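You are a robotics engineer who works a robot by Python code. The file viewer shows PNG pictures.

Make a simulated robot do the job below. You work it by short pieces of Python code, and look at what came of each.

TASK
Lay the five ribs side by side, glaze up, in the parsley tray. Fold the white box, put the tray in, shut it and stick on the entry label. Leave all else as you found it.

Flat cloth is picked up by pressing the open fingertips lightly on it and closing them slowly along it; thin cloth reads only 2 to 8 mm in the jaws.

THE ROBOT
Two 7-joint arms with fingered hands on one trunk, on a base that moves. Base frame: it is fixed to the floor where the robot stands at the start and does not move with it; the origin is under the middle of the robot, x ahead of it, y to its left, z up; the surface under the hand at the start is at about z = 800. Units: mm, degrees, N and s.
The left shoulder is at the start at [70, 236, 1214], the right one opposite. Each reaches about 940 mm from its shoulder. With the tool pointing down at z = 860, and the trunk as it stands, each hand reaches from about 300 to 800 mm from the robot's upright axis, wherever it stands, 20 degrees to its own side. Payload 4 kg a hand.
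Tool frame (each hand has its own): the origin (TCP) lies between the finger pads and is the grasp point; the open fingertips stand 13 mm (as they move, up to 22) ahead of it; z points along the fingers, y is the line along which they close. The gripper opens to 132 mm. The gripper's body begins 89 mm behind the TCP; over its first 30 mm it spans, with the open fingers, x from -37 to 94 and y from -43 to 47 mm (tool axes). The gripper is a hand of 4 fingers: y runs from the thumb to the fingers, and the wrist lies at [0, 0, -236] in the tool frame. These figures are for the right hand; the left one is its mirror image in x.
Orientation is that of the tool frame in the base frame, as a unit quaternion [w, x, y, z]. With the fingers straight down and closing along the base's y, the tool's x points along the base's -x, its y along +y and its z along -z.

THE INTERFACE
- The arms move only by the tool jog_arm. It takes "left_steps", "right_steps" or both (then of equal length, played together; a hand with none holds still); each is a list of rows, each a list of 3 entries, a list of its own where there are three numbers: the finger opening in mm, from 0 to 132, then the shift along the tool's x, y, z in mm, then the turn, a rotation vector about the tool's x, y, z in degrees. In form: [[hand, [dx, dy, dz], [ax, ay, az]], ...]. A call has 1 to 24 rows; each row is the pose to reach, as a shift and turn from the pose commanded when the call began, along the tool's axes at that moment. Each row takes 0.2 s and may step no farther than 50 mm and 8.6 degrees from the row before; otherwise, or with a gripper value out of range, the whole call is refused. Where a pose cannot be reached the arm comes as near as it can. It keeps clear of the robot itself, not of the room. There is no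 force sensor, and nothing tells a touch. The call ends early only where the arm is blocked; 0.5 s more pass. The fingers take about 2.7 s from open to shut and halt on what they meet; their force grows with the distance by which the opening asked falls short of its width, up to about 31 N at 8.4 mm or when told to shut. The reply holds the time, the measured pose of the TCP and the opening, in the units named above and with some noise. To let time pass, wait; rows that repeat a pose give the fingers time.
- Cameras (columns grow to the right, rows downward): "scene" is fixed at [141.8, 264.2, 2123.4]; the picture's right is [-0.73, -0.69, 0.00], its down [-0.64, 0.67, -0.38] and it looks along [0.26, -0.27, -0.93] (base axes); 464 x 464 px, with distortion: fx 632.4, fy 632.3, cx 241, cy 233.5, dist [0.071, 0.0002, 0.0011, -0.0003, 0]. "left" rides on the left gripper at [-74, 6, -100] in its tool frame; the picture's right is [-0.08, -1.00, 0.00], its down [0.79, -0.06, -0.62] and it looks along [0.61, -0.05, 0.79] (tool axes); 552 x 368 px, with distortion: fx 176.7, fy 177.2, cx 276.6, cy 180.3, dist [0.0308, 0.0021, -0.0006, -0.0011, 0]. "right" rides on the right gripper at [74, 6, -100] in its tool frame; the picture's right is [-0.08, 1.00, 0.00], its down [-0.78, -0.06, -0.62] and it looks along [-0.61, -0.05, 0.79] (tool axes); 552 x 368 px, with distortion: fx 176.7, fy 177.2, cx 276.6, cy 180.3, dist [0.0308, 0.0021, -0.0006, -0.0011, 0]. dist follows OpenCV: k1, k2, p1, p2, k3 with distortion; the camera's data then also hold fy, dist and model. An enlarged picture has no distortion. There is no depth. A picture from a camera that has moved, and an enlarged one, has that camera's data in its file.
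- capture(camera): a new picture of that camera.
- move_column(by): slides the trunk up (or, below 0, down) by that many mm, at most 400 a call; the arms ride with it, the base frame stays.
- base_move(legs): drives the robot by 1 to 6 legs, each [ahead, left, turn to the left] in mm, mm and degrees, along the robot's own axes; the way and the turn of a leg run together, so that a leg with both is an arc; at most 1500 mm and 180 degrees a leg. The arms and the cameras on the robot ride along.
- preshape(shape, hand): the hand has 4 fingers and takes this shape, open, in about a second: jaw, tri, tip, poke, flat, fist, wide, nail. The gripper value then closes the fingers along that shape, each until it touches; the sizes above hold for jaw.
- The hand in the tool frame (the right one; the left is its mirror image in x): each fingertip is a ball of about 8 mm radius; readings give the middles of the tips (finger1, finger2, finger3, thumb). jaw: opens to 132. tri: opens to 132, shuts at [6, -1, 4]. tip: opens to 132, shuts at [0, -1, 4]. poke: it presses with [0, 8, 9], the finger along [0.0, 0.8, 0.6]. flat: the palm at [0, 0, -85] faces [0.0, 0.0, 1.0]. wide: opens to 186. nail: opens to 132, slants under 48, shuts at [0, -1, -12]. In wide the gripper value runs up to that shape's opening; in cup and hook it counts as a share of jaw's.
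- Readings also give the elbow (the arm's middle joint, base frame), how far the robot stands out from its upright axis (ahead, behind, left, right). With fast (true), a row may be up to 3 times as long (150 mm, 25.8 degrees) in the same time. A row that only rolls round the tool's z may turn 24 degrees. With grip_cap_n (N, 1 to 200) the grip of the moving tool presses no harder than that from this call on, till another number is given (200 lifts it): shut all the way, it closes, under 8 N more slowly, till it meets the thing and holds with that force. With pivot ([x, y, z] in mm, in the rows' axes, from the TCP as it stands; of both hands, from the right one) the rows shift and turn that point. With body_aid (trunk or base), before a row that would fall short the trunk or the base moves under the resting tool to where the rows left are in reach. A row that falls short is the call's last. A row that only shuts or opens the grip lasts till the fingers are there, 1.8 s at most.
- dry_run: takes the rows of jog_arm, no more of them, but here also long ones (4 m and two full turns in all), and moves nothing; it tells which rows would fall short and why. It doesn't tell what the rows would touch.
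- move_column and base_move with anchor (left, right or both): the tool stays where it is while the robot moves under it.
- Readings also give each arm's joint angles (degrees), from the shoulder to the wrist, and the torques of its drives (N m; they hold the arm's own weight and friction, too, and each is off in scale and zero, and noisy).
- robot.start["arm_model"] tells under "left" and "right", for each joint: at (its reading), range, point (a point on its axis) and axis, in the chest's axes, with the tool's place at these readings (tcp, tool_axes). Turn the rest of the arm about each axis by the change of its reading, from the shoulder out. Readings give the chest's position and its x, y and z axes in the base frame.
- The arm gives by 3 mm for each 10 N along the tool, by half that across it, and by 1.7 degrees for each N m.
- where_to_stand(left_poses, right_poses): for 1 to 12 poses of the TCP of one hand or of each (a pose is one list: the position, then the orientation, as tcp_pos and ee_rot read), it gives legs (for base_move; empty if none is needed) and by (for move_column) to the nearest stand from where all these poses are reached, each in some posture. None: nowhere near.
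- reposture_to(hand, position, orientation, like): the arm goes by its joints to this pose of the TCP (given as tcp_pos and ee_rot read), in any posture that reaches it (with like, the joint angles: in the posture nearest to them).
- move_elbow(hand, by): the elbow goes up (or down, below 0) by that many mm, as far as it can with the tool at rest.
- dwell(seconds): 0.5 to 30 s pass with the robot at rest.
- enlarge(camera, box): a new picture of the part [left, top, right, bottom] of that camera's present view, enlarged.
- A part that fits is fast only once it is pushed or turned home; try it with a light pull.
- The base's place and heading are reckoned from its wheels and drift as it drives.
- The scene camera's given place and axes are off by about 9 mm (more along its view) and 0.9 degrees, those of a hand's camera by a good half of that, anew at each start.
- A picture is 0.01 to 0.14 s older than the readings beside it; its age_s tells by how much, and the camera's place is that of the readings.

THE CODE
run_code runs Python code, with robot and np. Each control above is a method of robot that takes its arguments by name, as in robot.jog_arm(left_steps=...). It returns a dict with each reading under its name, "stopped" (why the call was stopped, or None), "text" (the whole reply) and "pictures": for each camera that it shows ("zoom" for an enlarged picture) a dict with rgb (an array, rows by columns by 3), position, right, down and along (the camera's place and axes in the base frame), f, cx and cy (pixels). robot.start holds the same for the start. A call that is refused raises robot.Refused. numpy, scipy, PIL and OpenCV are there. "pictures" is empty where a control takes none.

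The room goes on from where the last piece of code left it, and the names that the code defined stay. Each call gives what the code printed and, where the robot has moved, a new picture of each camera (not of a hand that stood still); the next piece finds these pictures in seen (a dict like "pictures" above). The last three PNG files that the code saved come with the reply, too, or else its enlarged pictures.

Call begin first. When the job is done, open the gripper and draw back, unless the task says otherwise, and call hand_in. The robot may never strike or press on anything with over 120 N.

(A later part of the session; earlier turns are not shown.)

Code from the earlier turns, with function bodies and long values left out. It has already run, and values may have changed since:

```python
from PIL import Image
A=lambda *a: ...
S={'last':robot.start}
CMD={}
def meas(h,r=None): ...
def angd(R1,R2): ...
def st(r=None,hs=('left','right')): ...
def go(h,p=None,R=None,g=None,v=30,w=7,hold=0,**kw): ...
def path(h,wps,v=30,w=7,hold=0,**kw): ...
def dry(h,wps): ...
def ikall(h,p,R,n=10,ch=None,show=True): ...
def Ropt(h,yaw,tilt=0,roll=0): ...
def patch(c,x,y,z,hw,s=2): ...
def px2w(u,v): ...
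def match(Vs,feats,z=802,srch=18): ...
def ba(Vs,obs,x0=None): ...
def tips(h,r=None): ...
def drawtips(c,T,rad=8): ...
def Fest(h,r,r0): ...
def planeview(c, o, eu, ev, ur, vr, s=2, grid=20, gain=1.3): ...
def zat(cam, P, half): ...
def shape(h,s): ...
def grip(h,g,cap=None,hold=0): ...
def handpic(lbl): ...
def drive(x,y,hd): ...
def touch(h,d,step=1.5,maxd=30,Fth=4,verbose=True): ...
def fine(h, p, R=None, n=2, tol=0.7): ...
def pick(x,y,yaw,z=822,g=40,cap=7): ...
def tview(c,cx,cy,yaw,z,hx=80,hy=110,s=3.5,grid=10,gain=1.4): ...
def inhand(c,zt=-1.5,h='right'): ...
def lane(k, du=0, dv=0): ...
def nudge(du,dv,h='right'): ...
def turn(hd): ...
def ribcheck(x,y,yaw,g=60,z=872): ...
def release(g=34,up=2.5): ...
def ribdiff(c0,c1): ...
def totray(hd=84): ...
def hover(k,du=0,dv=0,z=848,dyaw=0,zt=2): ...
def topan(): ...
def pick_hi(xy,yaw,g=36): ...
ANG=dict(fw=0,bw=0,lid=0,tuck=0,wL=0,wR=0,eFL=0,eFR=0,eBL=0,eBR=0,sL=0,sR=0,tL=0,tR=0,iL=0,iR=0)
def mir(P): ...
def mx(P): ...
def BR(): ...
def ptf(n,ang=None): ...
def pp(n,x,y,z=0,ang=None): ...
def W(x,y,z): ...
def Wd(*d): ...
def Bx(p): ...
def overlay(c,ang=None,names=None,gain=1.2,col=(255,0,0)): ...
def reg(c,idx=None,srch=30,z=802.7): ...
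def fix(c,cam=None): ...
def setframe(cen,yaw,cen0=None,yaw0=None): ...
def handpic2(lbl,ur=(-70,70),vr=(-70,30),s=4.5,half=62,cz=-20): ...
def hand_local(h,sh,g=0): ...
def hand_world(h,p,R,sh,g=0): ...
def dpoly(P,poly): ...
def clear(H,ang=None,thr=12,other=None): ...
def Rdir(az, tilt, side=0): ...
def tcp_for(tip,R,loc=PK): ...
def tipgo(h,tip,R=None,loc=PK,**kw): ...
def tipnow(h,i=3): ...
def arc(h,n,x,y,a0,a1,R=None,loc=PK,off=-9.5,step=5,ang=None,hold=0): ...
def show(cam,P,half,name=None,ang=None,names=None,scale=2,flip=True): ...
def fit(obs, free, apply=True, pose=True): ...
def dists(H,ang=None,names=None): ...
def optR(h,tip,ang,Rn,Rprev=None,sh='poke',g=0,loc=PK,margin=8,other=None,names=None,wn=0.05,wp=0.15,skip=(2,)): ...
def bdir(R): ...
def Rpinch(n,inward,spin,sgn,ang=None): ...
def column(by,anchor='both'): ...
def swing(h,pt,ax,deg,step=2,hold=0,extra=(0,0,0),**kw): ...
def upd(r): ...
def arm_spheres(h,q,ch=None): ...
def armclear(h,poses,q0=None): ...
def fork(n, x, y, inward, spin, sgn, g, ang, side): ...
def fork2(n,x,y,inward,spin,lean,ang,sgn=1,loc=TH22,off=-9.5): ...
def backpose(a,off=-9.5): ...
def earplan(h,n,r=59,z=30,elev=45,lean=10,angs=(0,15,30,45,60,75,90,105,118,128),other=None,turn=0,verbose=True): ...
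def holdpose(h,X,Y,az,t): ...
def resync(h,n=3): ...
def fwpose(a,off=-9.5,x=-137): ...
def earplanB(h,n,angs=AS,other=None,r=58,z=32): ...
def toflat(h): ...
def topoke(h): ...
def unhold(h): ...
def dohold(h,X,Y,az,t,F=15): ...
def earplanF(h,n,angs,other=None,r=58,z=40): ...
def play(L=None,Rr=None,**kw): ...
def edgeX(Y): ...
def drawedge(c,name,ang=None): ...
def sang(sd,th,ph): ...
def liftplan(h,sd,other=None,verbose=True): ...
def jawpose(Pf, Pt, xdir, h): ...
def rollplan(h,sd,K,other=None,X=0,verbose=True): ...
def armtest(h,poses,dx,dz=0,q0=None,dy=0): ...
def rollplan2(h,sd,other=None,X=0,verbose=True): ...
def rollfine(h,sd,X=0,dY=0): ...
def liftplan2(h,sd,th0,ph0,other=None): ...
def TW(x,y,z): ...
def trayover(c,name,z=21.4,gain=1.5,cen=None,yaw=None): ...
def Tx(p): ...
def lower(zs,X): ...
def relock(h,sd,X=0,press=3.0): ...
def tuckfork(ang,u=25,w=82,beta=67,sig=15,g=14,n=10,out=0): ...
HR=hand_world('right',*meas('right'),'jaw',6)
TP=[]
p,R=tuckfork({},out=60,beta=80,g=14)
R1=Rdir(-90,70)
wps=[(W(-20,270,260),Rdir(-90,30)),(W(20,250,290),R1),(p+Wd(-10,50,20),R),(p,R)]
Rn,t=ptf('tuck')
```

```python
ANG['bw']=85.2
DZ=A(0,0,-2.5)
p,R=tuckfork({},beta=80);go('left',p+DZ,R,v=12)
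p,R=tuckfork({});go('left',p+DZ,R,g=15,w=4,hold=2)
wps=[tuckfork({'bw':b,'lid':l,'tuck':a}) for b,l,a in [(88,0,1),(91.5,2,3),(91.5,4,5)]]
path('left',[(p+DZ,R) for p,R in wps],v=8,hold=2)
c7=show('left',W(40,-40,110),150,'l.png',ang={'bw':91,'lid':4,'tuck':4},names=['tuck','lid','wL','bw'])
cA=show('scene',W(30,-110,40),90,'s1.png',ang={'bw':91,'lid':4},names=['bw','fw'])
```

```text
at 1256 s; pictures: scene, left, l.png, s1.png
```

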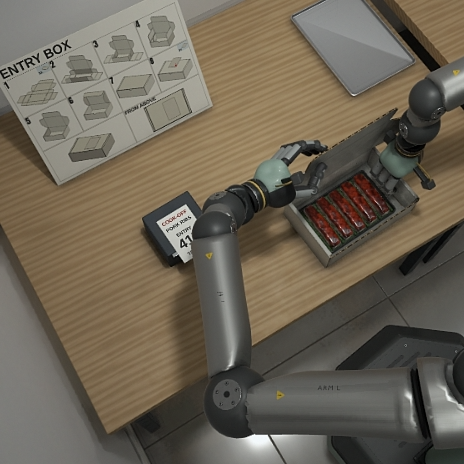

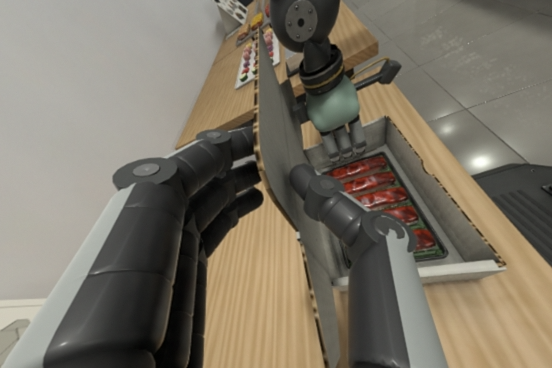

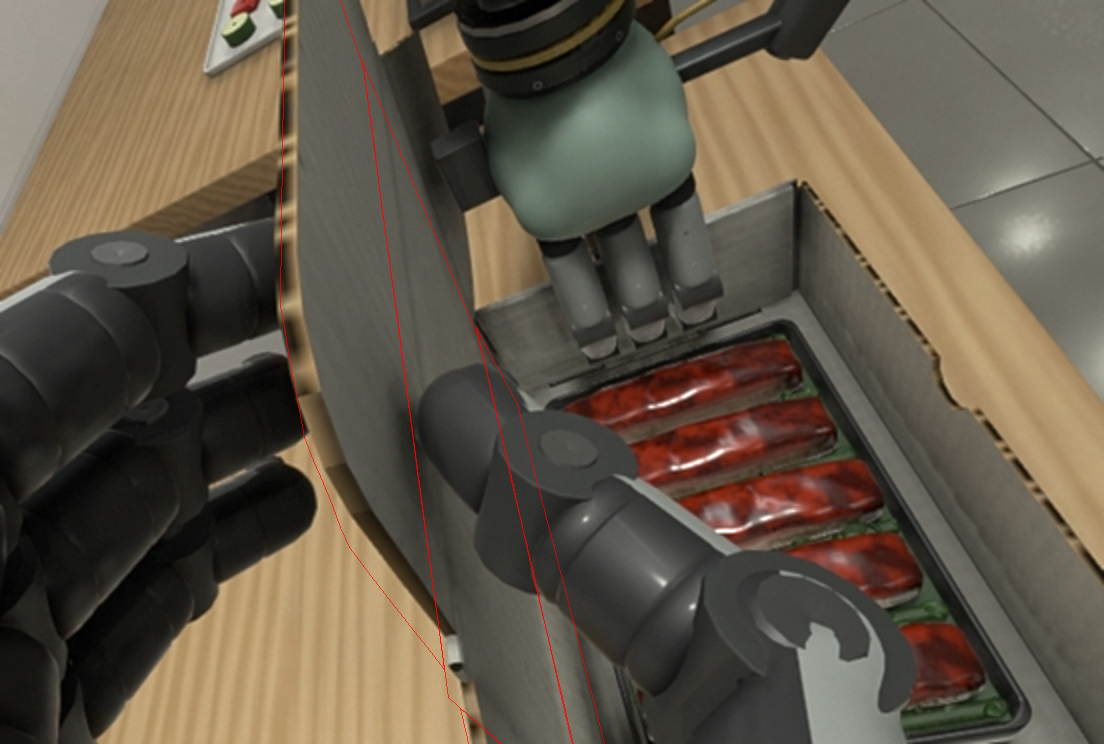

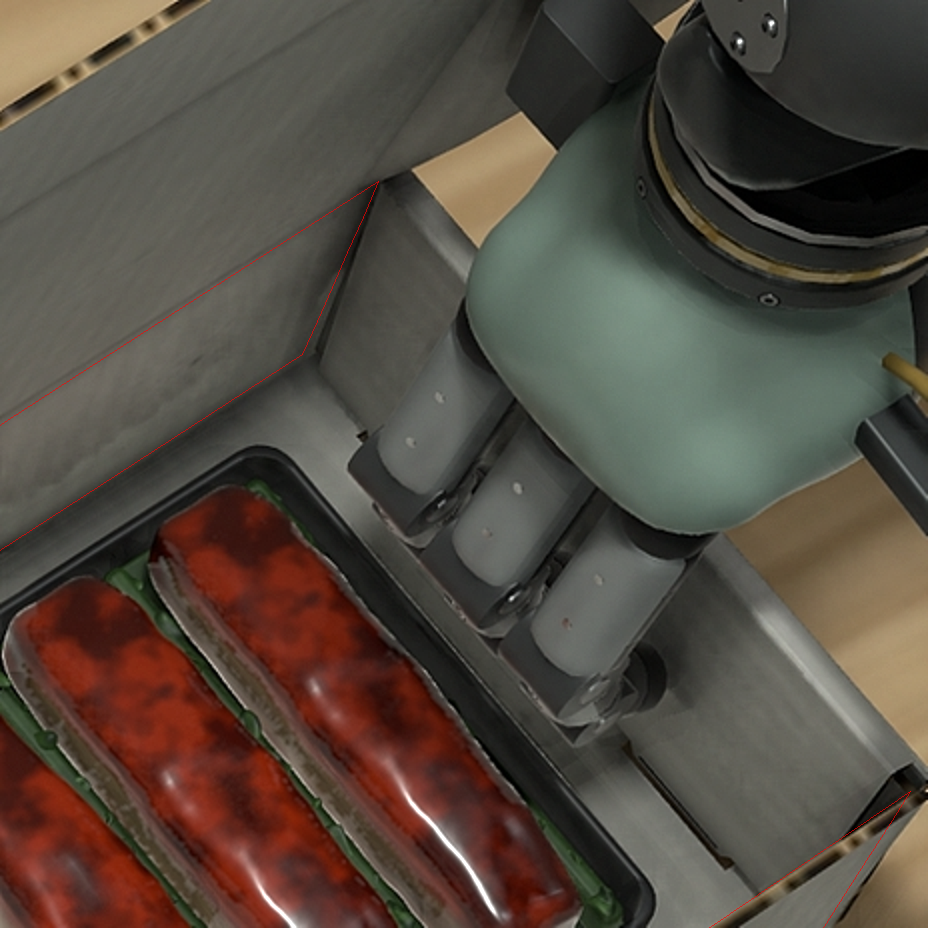

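```python
ANG.update({'bw':91,'lid':4,'tuck':4,'fw':88.5})
r0=S['last']
r=go('right',CMD['right'][0]+A(0,0,-5.5),v=1.5,hold=2);print(r['right_opening'],Bx(tips('right'))[[1,3]].round(1).tolist(),(meas('right')[0]-CMD['right'][0]).round(1),Fest('right',r,r0))
c1=show('left',W(-30,-114,8),40,'l1.png',names=[])
go('right',CMD['right'][0]+A(0,0,2),v=2)
grip('right',24,hold=3)
go('right',CMD['right'][0]+A(0,0,30),v=8)
go('right',CMD['right'][0]+Wd(-25,0,45),v=12)
c2=show('left',W(-10,-114,8),40,'l2.png',names=[])
cA=show('scene',W(0,-110,20),70,'s1.png',names=[])
```

```text
4.4 [[0.5, -110.9, 31.9], [1.7, -131.5, 34.4]] [ 0.9 -1.5  5.3] [-1.92 -1.06 12.72]
at 1262 s; pictures: scene, right, l1.png, l2.png, s1.png
```

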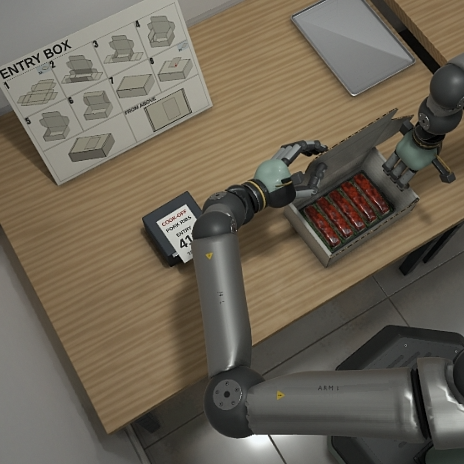

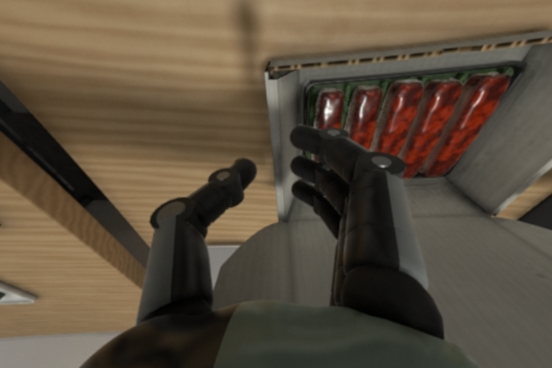

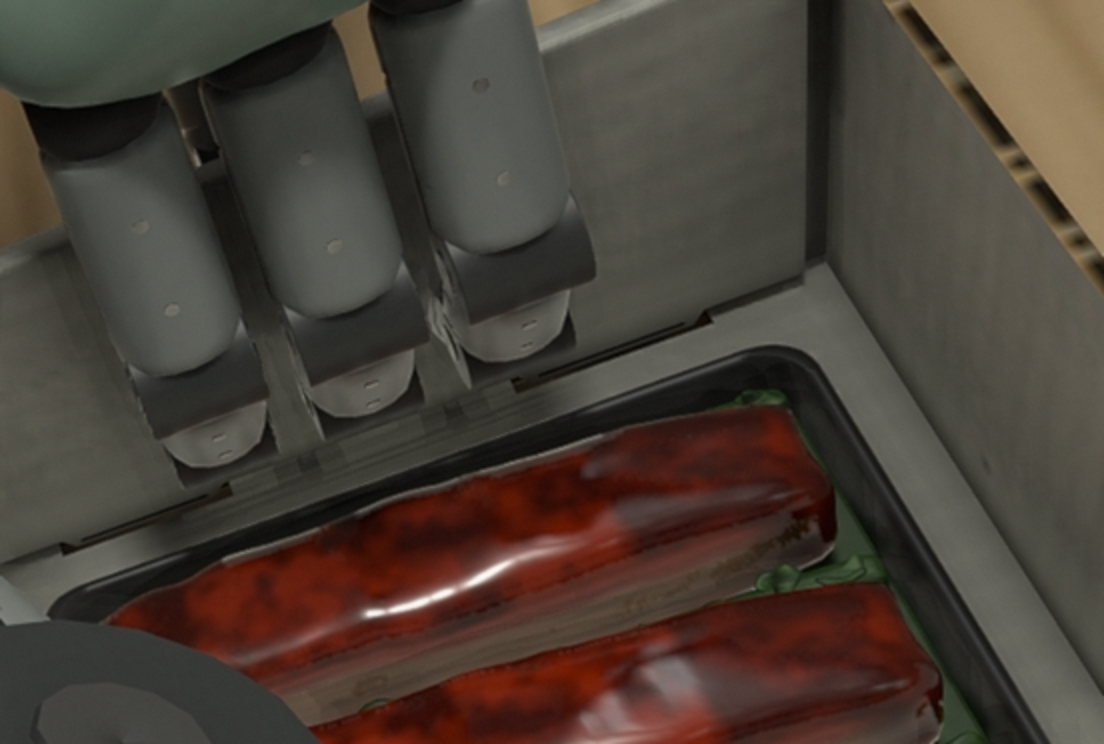

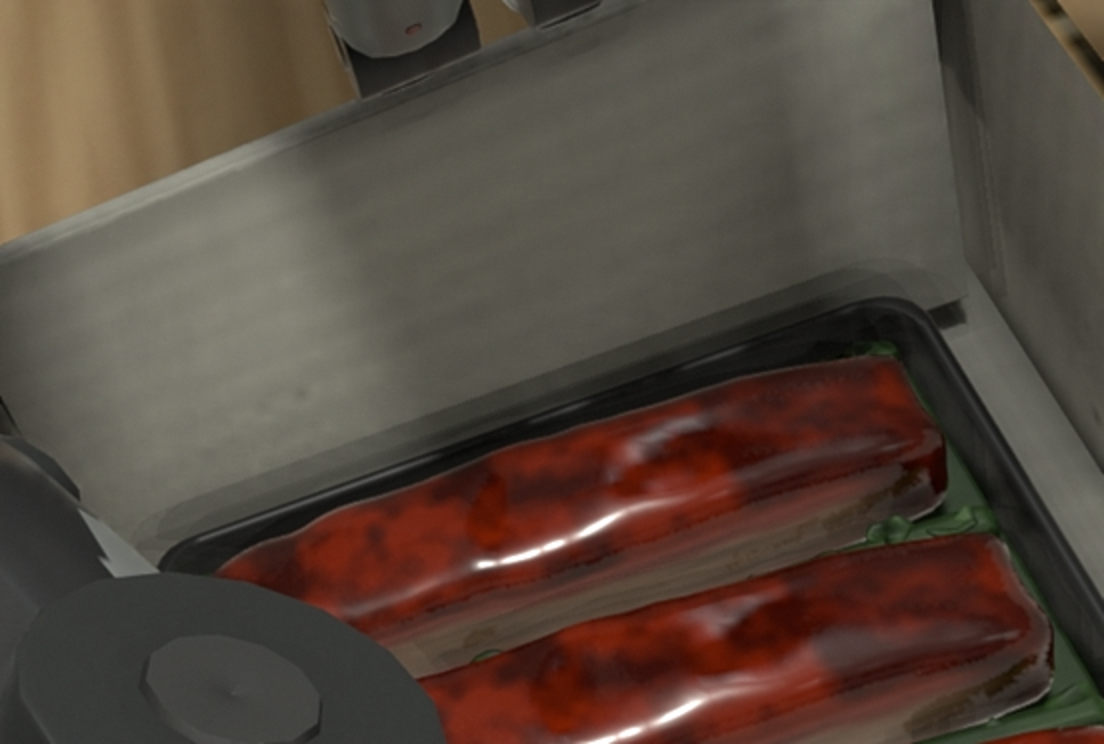

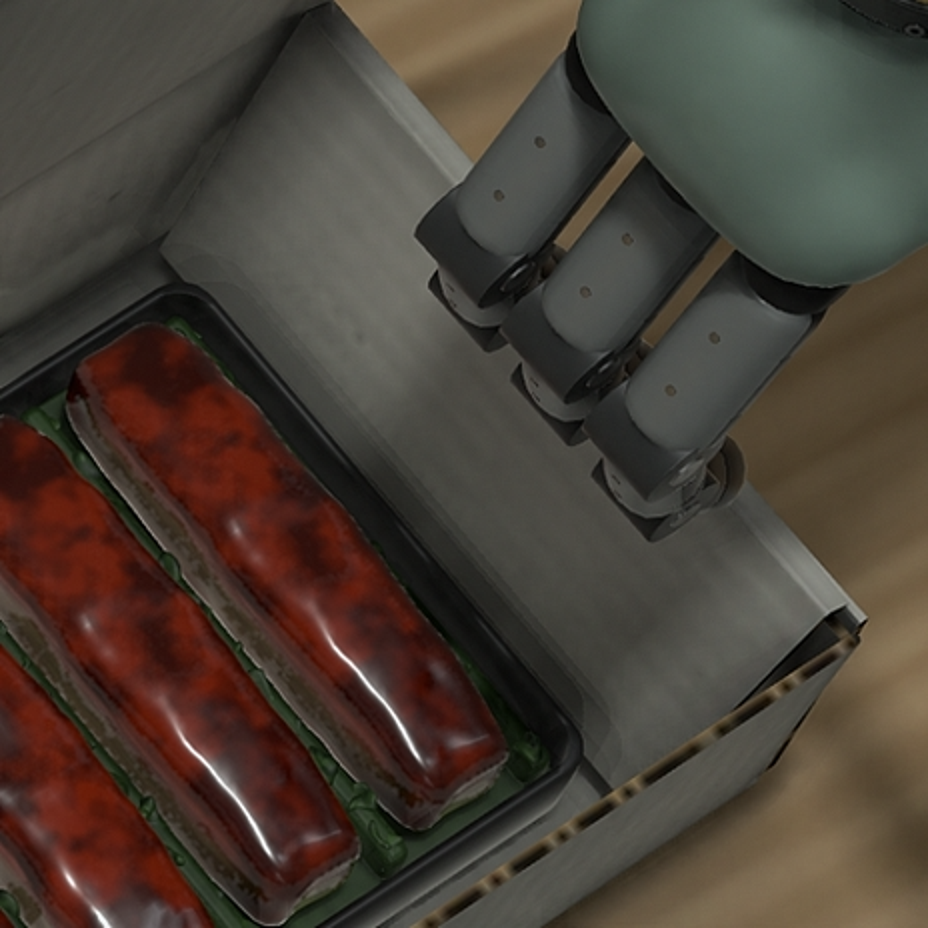

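```python
def tabpic(name): 
    c=show('left',W(-42,-114,4),22,names=[]);Image.fromarray(np.clip(c['rgb']*1.7,0,255).astype(np.uint8)).crop((200,150,1000,560)).save(name);return c
def rstat(tag=''):
    r=S['last'];T=Bx(tips('right'));print(tag,r['right_opening'],'d',round(T[1,1]-T[3,1],1),T[[1,3]].round(1).tolist(),(meas('right')[0]-CMD['right'][0]).round(1),Fest('right',r,r0).round(1))
Rr=Rdir(90,0);pr=W(0,-114.5,41)
grip('right',28,cap=200,hold=1)
go('right',pr+Wd(0,-1,60),Rr,v=15,hold=1);e=meas('right')[0]-CMD['right'][0]
go('right',pr-e*A(1,1,0),Rr,v=8,hold=1);r0=S['last'];rstat('start')
for g,dy,dz in [(22,0.5,0),(18,1,0),(14,1.5,0)]:
    go('right',CMD['right'][0]+Wd(0,-dy,dz),g=g,hold=2);rstat(g)
tabpic('t1.png')
go('right',CMD['right'][0]+Wd(0,-0.5,-5),v=1.5,hold=1);rstat('down')
go('right',CMD['right'][0]+Wd(0,-0.5,-1.5),g=10.5,hold=3);rstat(10.5)
tabpic('t2.png')
go('right',CMD['right'][0]+Wd(0,-0.5,-1.5),g=7,hold=3);rstat(7)
tabpic('t3.png')
```

```text
start 27.9 d 45.3 [[1.2, -94.4, 36.6], [1.4, -139.6, 37.8]] [ 1.2 -1.   0.8] [-0. -0. -0.]
22 21.4 d 39.0 [[1.8, -97.8, 37.2], [1.8, -136.8, 38.7]] [ 1.3 -0.6  1. ] [-1.5 -1.2  2.9]
18 17.3 d 37.1 [[2.2, -98.6, 37.4], [2.3, -135.7, 38.6]] [ 1.7 -0.2  1.3] [-0.6 -0.8  1.9]
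14 12.8 d 31.9 [[0.7, -103.7, 38.3], [0.8, -135.6, 38.8]] [ 0.4 -0.5  1.8] [-0.6  0.4  1.1]
down 13.1 d 31.9 [[0.5, -103.6, 32.4], [0.6, -135.5, 32.9]] [0.3 0.1 0.9] [-0.5 -0.2  1.4]
10.5 11.5 d 28.8 [[0.9, -107.3, 31.3], [0.4, -136.1, 32.5]] [ 0.5 -1.4  1.6] [-0.5  1.1  3.2]
7 9.2 d 22.9 [[0.2, -106.4, 30.6], [-0.3, -129.3, 33.5]] [1.1 1.4 2.4] [-0.2  2.   2.9]
at 1273 s; pictures: scene, right, t1.png, t2.png, t3.png
```

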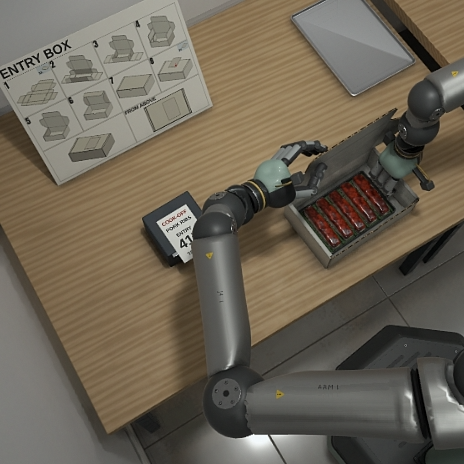

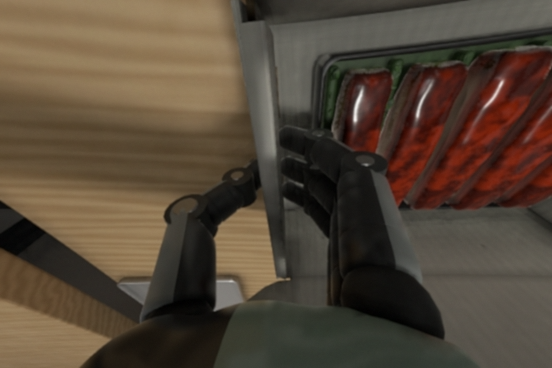

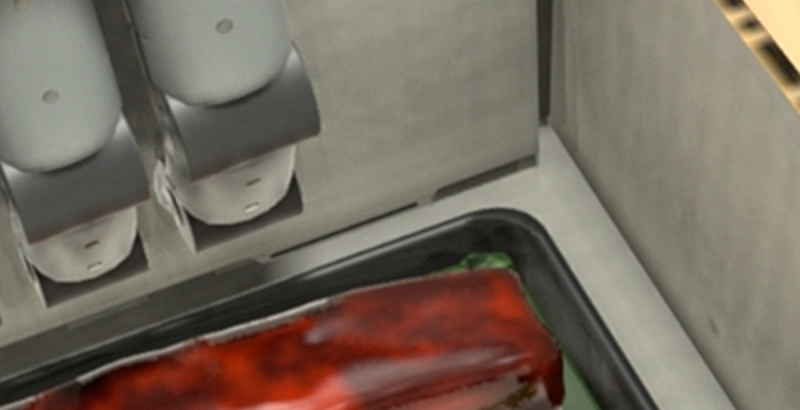

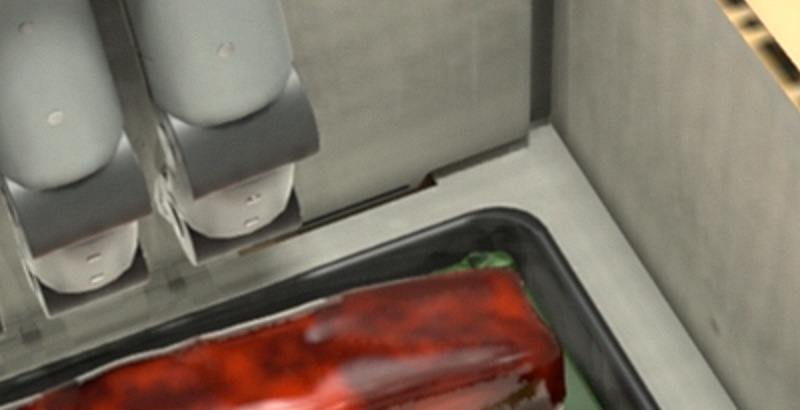

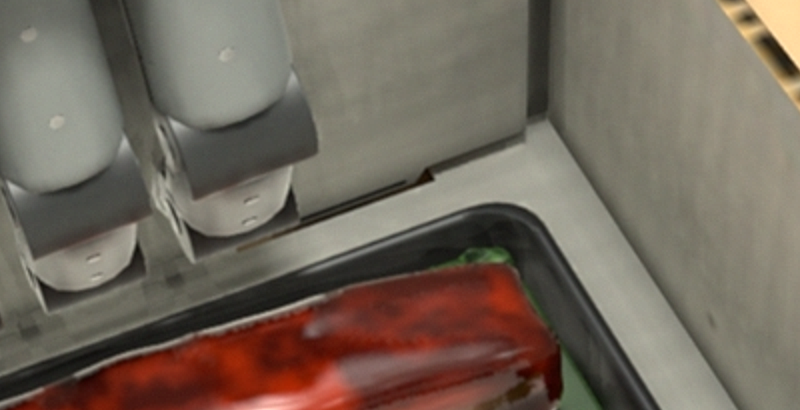

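```python
grip('right',0,hold=2);rstat('shut');ca=tabpic('t1.png')
for i in range(4):
    go('right',CMD['right'][0]+A(0,0,-3),v=1.5,hold=1);rstat(i)
    if Fest('right',S['last'],r0)[2]>30: break
cb=tabpic('t2.png')
cA=show('scene',W(-30,-110,20),60,'s1.png',names=[])
```

```text
shut 9.3 d 21.9 [[0.9, -107.2, 30.0], [1.8, -129.1, 33.1]] [1.  1.1 2. ] [-0.4  1.8  2. ]
0 9.2 d 21.9 [[1.4, -107.8, 29.4], [2.2, -129.7, 32.3]] [1.3 0.4 4.3] [-3.1 -0.3  8.9]
1 9.7 d 20.4 [[1.2, -107.5, 29.7], [1.5, -127.9, 33.3]] [1.3 0.5 6.9] [-2.5  0.9 12. ]
2 10.2 d 21.3 [[1.1, -107.9, 28.9], [0.8, -129.2, 32.0]] [1.1 0.1 9.1] [-5.2  0.5 20.1]
3 11.0 d 21.3 [[1.2, -107.8, 28.5], [0.9, -129.1, 31.6]] [ 1.2  0.2 11.7] [-6.1 -0.4 25.3]
at 1277 s; pictures: scene, t1.png, t2.png, s1.png
```

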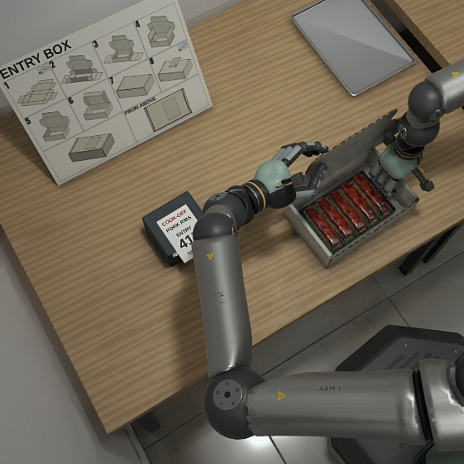

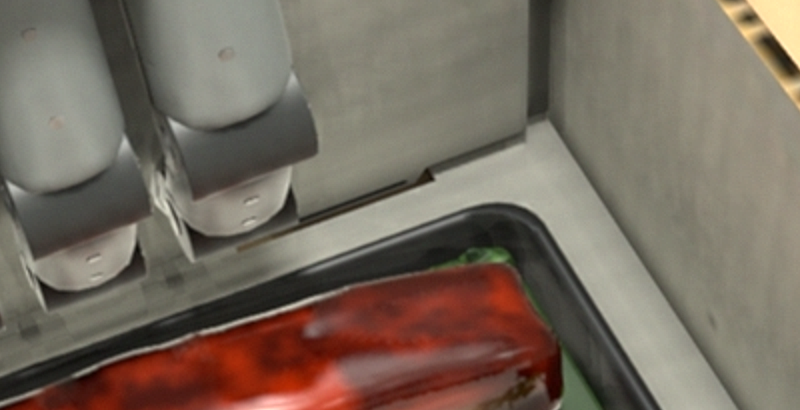

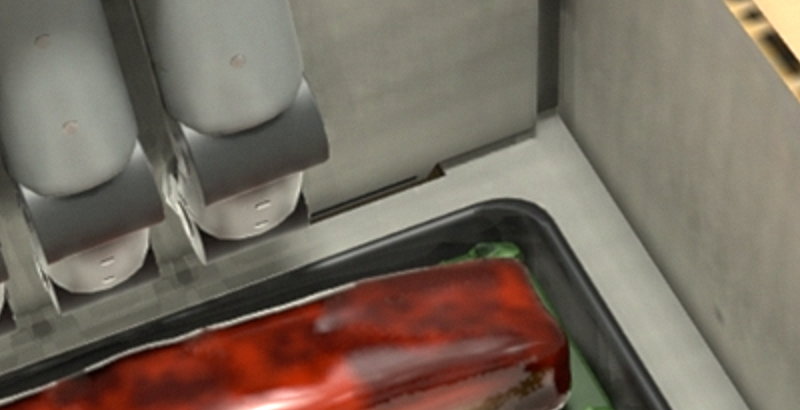

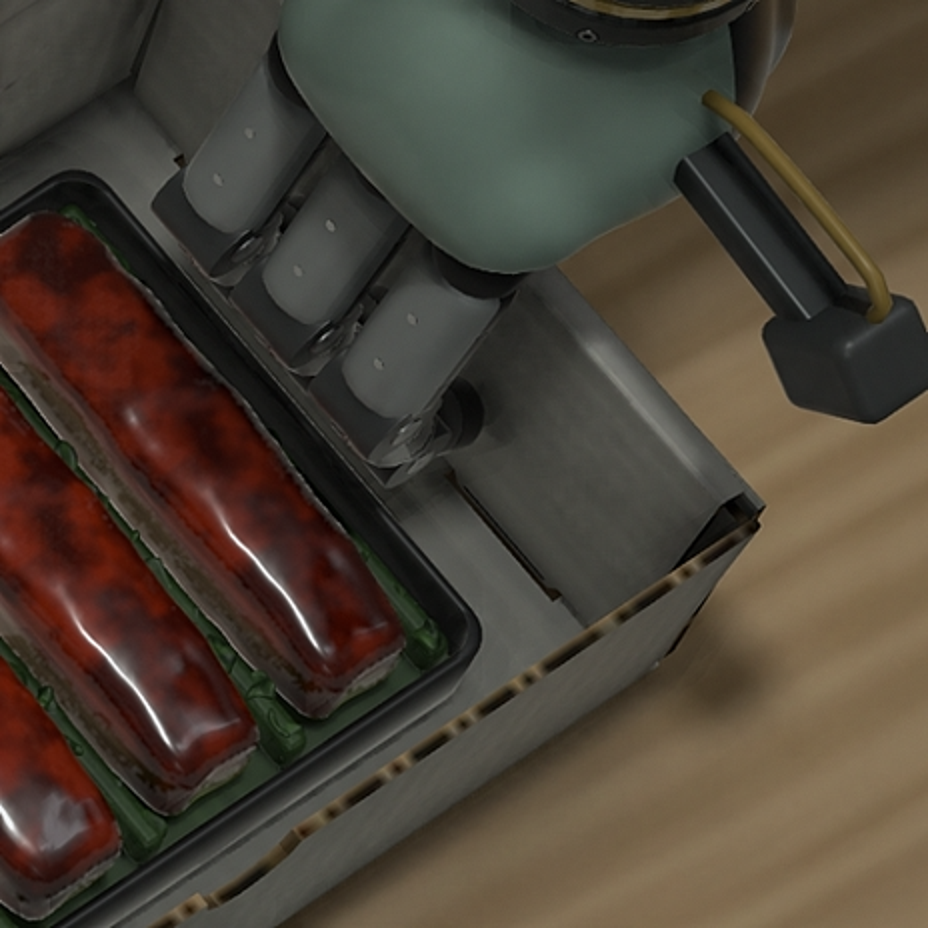

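```python
go('right',CMD['right'][0]+A(0,0,7),v=2,hold=1);rstat('ease')
go('right',CMD['right'][0]+A(0,0,-0.5),g=10,hold=2);rstat(10);tabpic('t1.png')
go('right',CMD['right'][0]+A(0,0,0),g=14,hold=2);rstat(14);tabpic('t2.png')
go('right',CMD['right'][0]+A(0,0,3),g=19,hold=2);rstat(19);tabpic('t3.png')
```

```text
ease 11.0 d 21.3 [[1.1, -107.9, 29.0], [0.8, -129.2, 32.1]] [1.1 0.2 5.2] [-3.2  1.3 10.2]
10 11.1 d 24.9 [[2.4, -108.2, 23.6], [2.1, -133.0, 26.7]] [ 1.5 -1.2  1.6] [-0.3  0.8  3.2]
14 13.8 d 32.2 [[0.3, -104.4, 24.3], [0.6, -136.6, 26.1]] [ 1.  -0.6  2.2] [-1.7 -1.8  4.8]
19 18.7 d 37.1 [[0.9, -101.9, 24.8], [1.5, -138.9, 27.1]] [ 1.2 -0.4  0.7] [-0.3 -0.9  0.9]
at 1281 s; pictures: scene, right, t1.png, t2.png, t3.png
```

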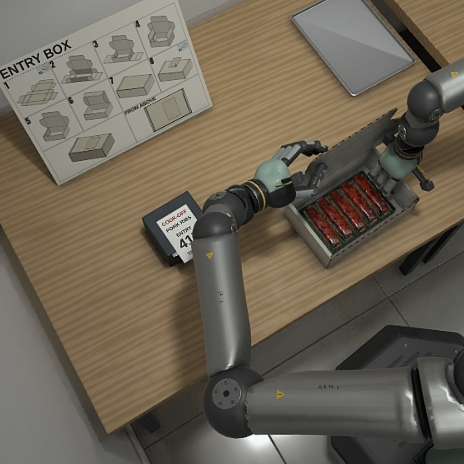

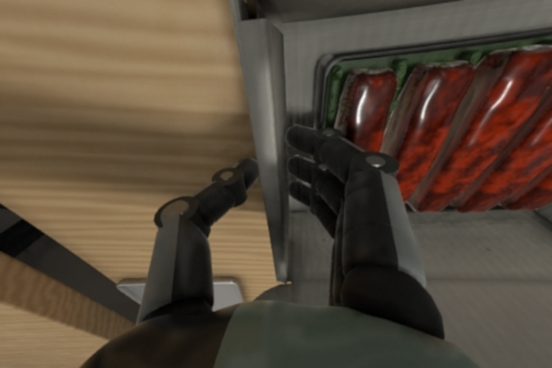

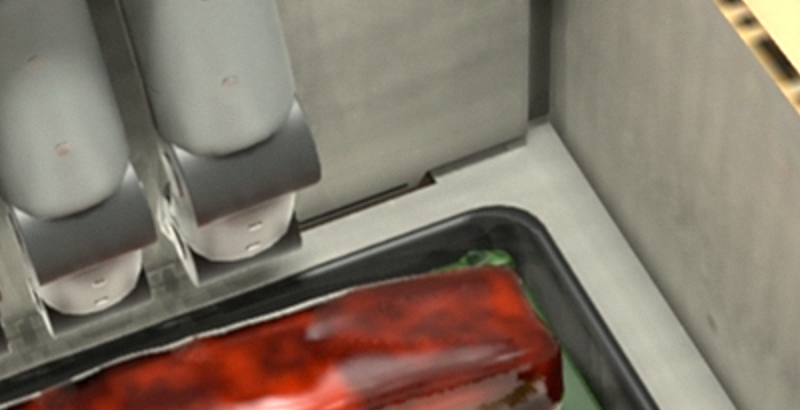

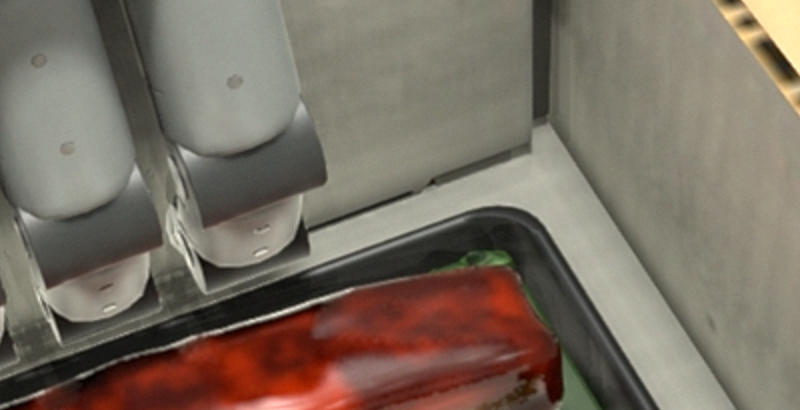

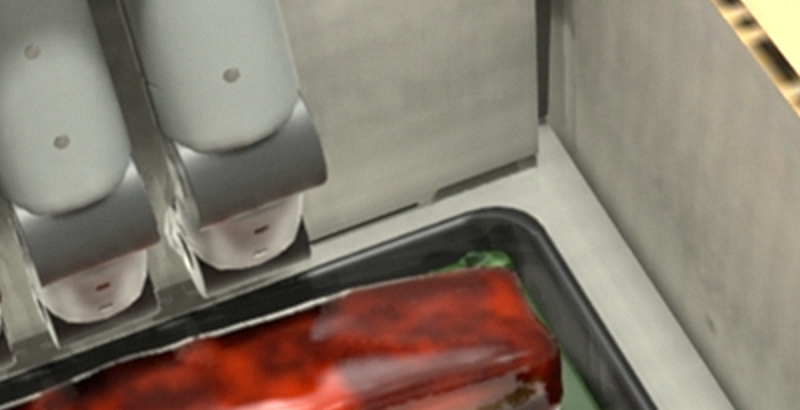

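```python
go('right',CMD['right'][0]+Wd(0,3,10),g=24,v=5,hold=1);go('right',CMD['right'][0]+Wd(0,1,12),g=28,v=6,hold=1)
go('right',CMD['right'][0]+Wd(0,0,55),v=12)
Rr=Rdir(90,0);pp_=W(-5,-113.5-58,98)
print(armclear('right',[(pp_,Rr),(pp_-A(0,0,18),Rr)]),clear(hand_world('right',pp_-A(0,0,12),Rr,'jaw',100),thr=25))
go('right',pp_+A(0,0,8),Rr,g=100,v=12,hold=3);print(Bx(tips('right')))
def toppic(name):
    c=show('left',W(-30,-112,40),45,names=[]);Image.fromarray(np.clip(c['rgb']*1.5,0,255).astype(np.uint8)).save(name);return c
toppic('t1.png');c8=show('right',W(-40,-115,70),60,'r.png',names=['tR'])
```

```text
['q=[  94.   34. -117.  106.  -65.   -3.   73.] e=0 m=19 skewer=197 table2=319 box/table=51', 'q=[  92.   33. -118.  104.  -63.   -4.   72.] e=0 m=21 skewer=189 table2=306 box/table=44'] wR/palm:22 eBR/ftip:10 eFR/ftip:6 sR/ftip:3 sR/finger:22 tR/ftip:-1 tR/finger:20 iR/ftip:-1 iR/finger:20
[[ -26.59 -116.55  102.44]
 [  -3.79 -115.93  102.19]
 [  19.21 -116.5   102.44]
 [  -3.87 -234.91  105.82]]
at 1287 s; pictures: scene, right, t1.png, r.png
```

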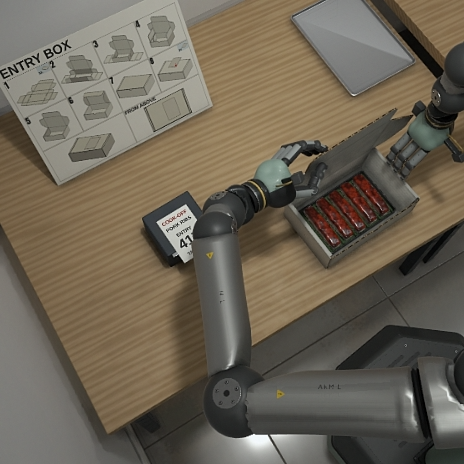

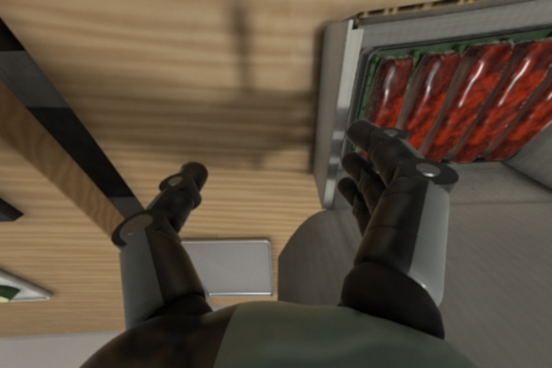

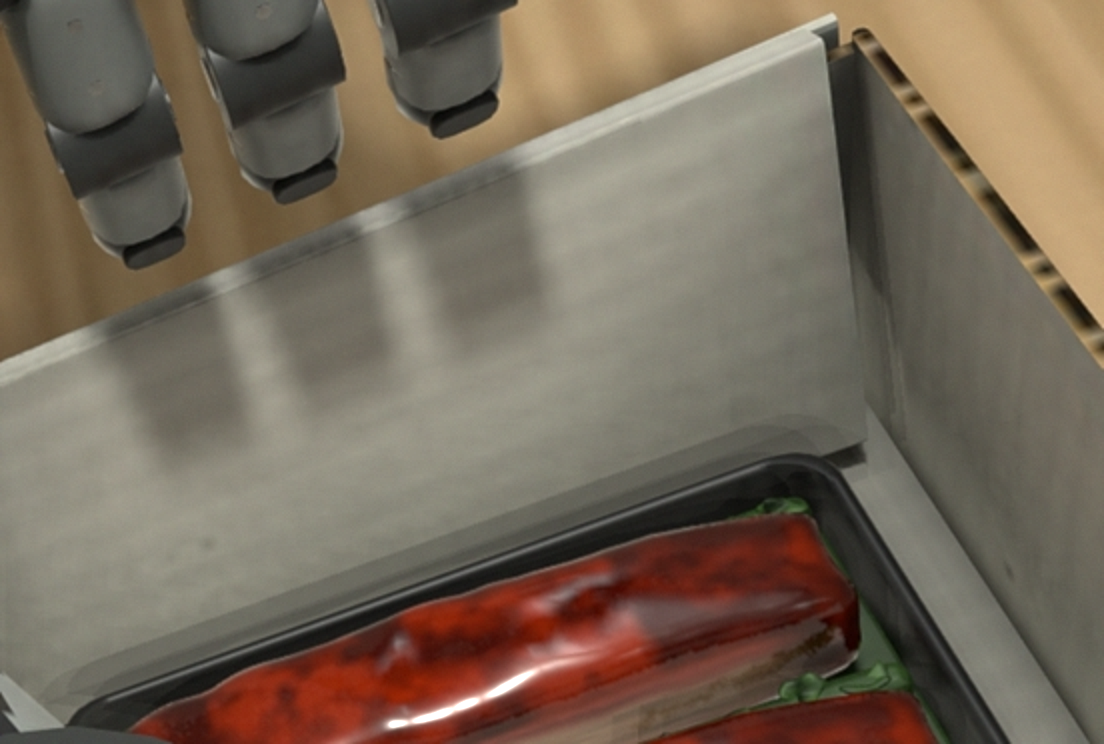

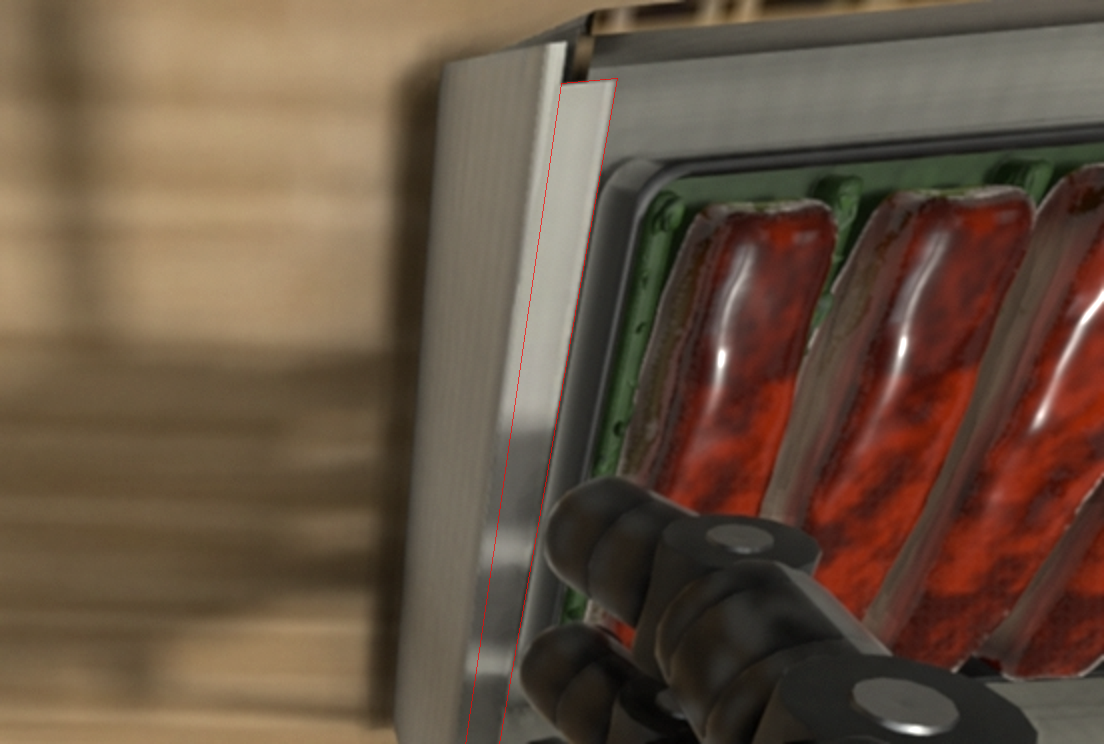

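```python
go('right',CMD['right'][0]+Wd(0,2,-14),v=5,hold=1);r0=S['last'];rstat('start')
for i in range(12):
    r=go('right',CMD['right'][0]+A(0,0,-2.5),v=2.5,hold=0);rstat(i)
    if Fest('right',r,r0)[2]>26: break
toppic('t1.png');c8=show('right',W(-40,-115,70),60,'r.png',names=['tR'])
```

```text
start 96.8 d 119.0 [[-4.8, -111.8, 87.8], [-4.7, -230.8, 91.4]] [ 0.2 -0.7  1.6] [-0. -0. -0.]
0 96.8 d 119.0 [[-4.2, -111.7, 85.6], [-4.0, -230.7, 89.2]] [ 0.9 -0.7  1.9] [ 1.1 -0.1 -0.6]
1 96.8 d 119.0 [[-4.4, -111.4, 81.8], [-4.2, -230.4, 85.2]] [ 0.7 -0.4  0.5] [-0.1  1.3  0.3]
2 97.0 d 119.0 [[-4.0, -110.9, 81.4], [-4.1, -229.9, 84.4]] [ 1.1 -0.   2.4] [0.7 2.3 0.8]
3 100.5 d 117.7 [[-3.4, -110.8, 79.6], [-3.3, -228.6, 81.0]] [ 1.9 -0.3  2.4] [0.4 2.3 2.2]
4 100.6 d 118.3 [[-3.8, -110.5, 80.3], [-3.6, -228.8, 82.1]] [1.6 0.1 5.6] [-0.6  2.8  6.5]
5 100.7 d 118.3 [[-3.8, -108.9, 76.4], [-3.6, -227.2, 78.2]] [1.9 1.7 4.2] [0.3 5.1 3.8]
6 99.5 d 117.1 [[-4.1, -111.1, 72.6], [-3.5, -228.2, 73.4]] [1.7 0.7 2.5] [2.6 4.8 0.1]
7 100.1 d 117.5 [[-2.6, -110.9, 69.4], [-3.2, -228.4, 70.8]] [2.  0.5 2.4] [0.7 2.6 2.3]
8 100.0 d 117.9 [[-3.7, -110.5, 68.5], [-4.0, -228.5, 70.9]] [1.1 1.  4. ] [0.6 3.1 2.5]
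9 99.1 d 117.9 [[-3.6, -110.7, 64.2], [-3.9, -228.6, 66.6]] [1.2 0.8 2.2] [-0.1  5.9  2. ]
10 100.3 d 117.9 [[-3.1, -110.4, 62.4], [-3.4, -228.3, 64.8]] [1.7 1.  2.9] [0.8 3.4 0.3]
11 99.4 d 118.5 [[-3.5, -110.8, 59.7], [-3.8, -229.3, 61.7]] [1.2 0.7 2.9] [0.2 3.4 2.2]
at 1297 s; pictures: scene, right, t1.png, r.png
```

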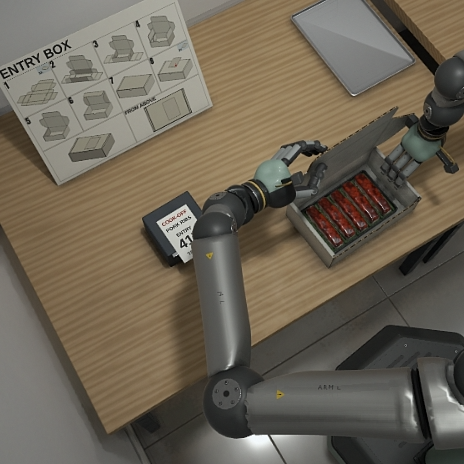

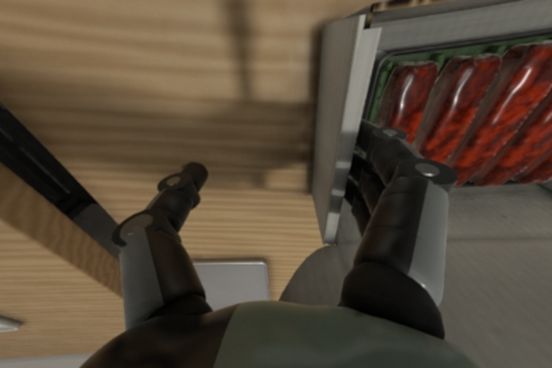

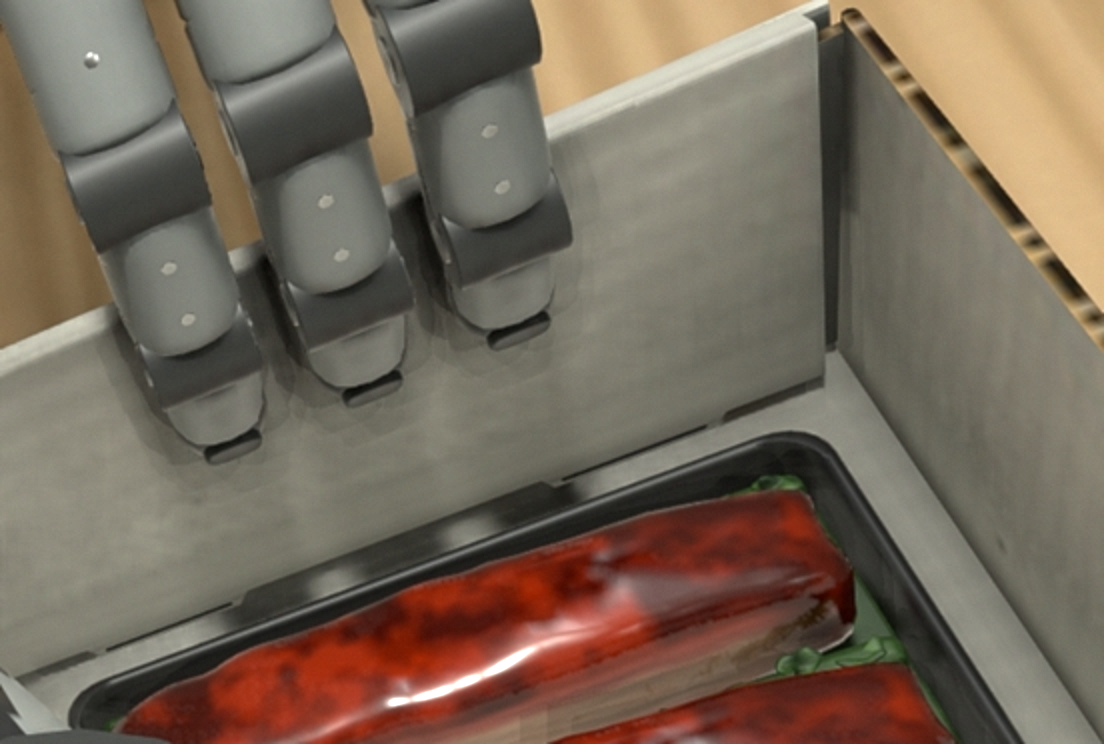

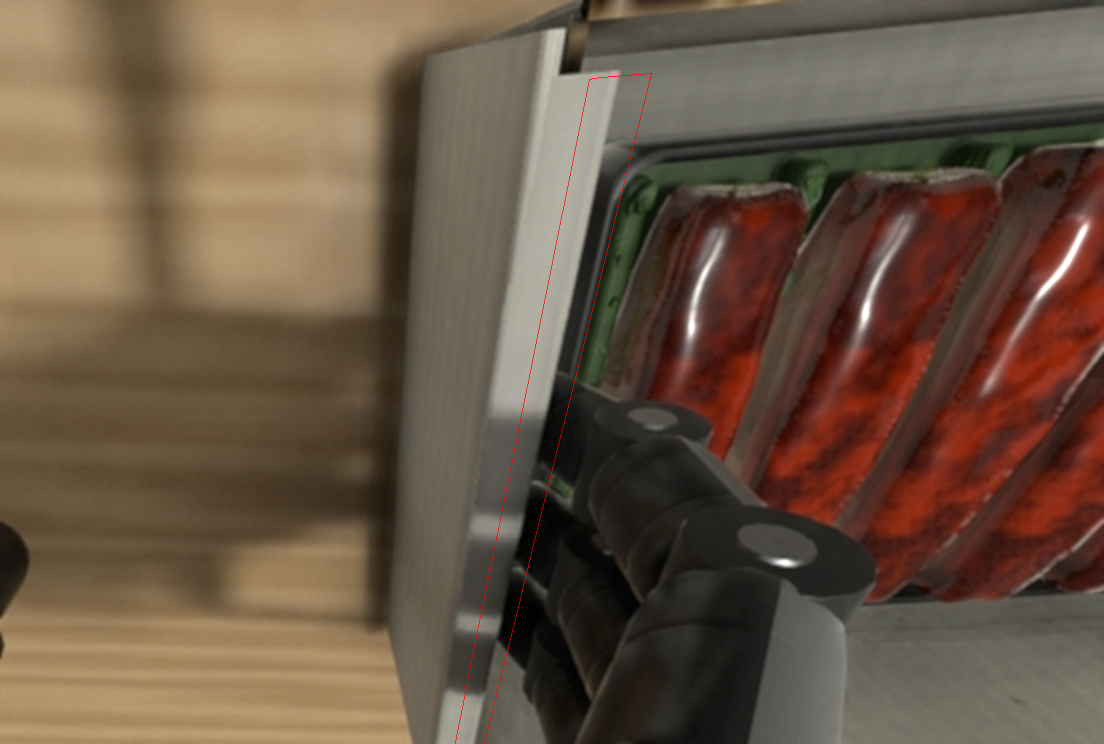

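```python
go('right',CMD['right'][0]+Wd(0,6,4),v=4);go('right',CMD['right'][0]+Wd(0,0,32),v=10,hold=1)
print(Bx(tips('right')))
c8=show('right',W(-40,-119,70),60,'r.png',names=['tR'])
cA=show('scene',W(-10,0,50),170,'s1.png',names=['tR','tL','sL','sR','fw','bw'])
```

```text
[[ -27.2  -106.69   95.23]
 [  -4.39 -106.96   94.88]
 [  19.11 -106.84   93.84]
 [  -3.76 -225.95   97.33]]
at 1299 s; pictures: scene, right, r.png, s1.png
```

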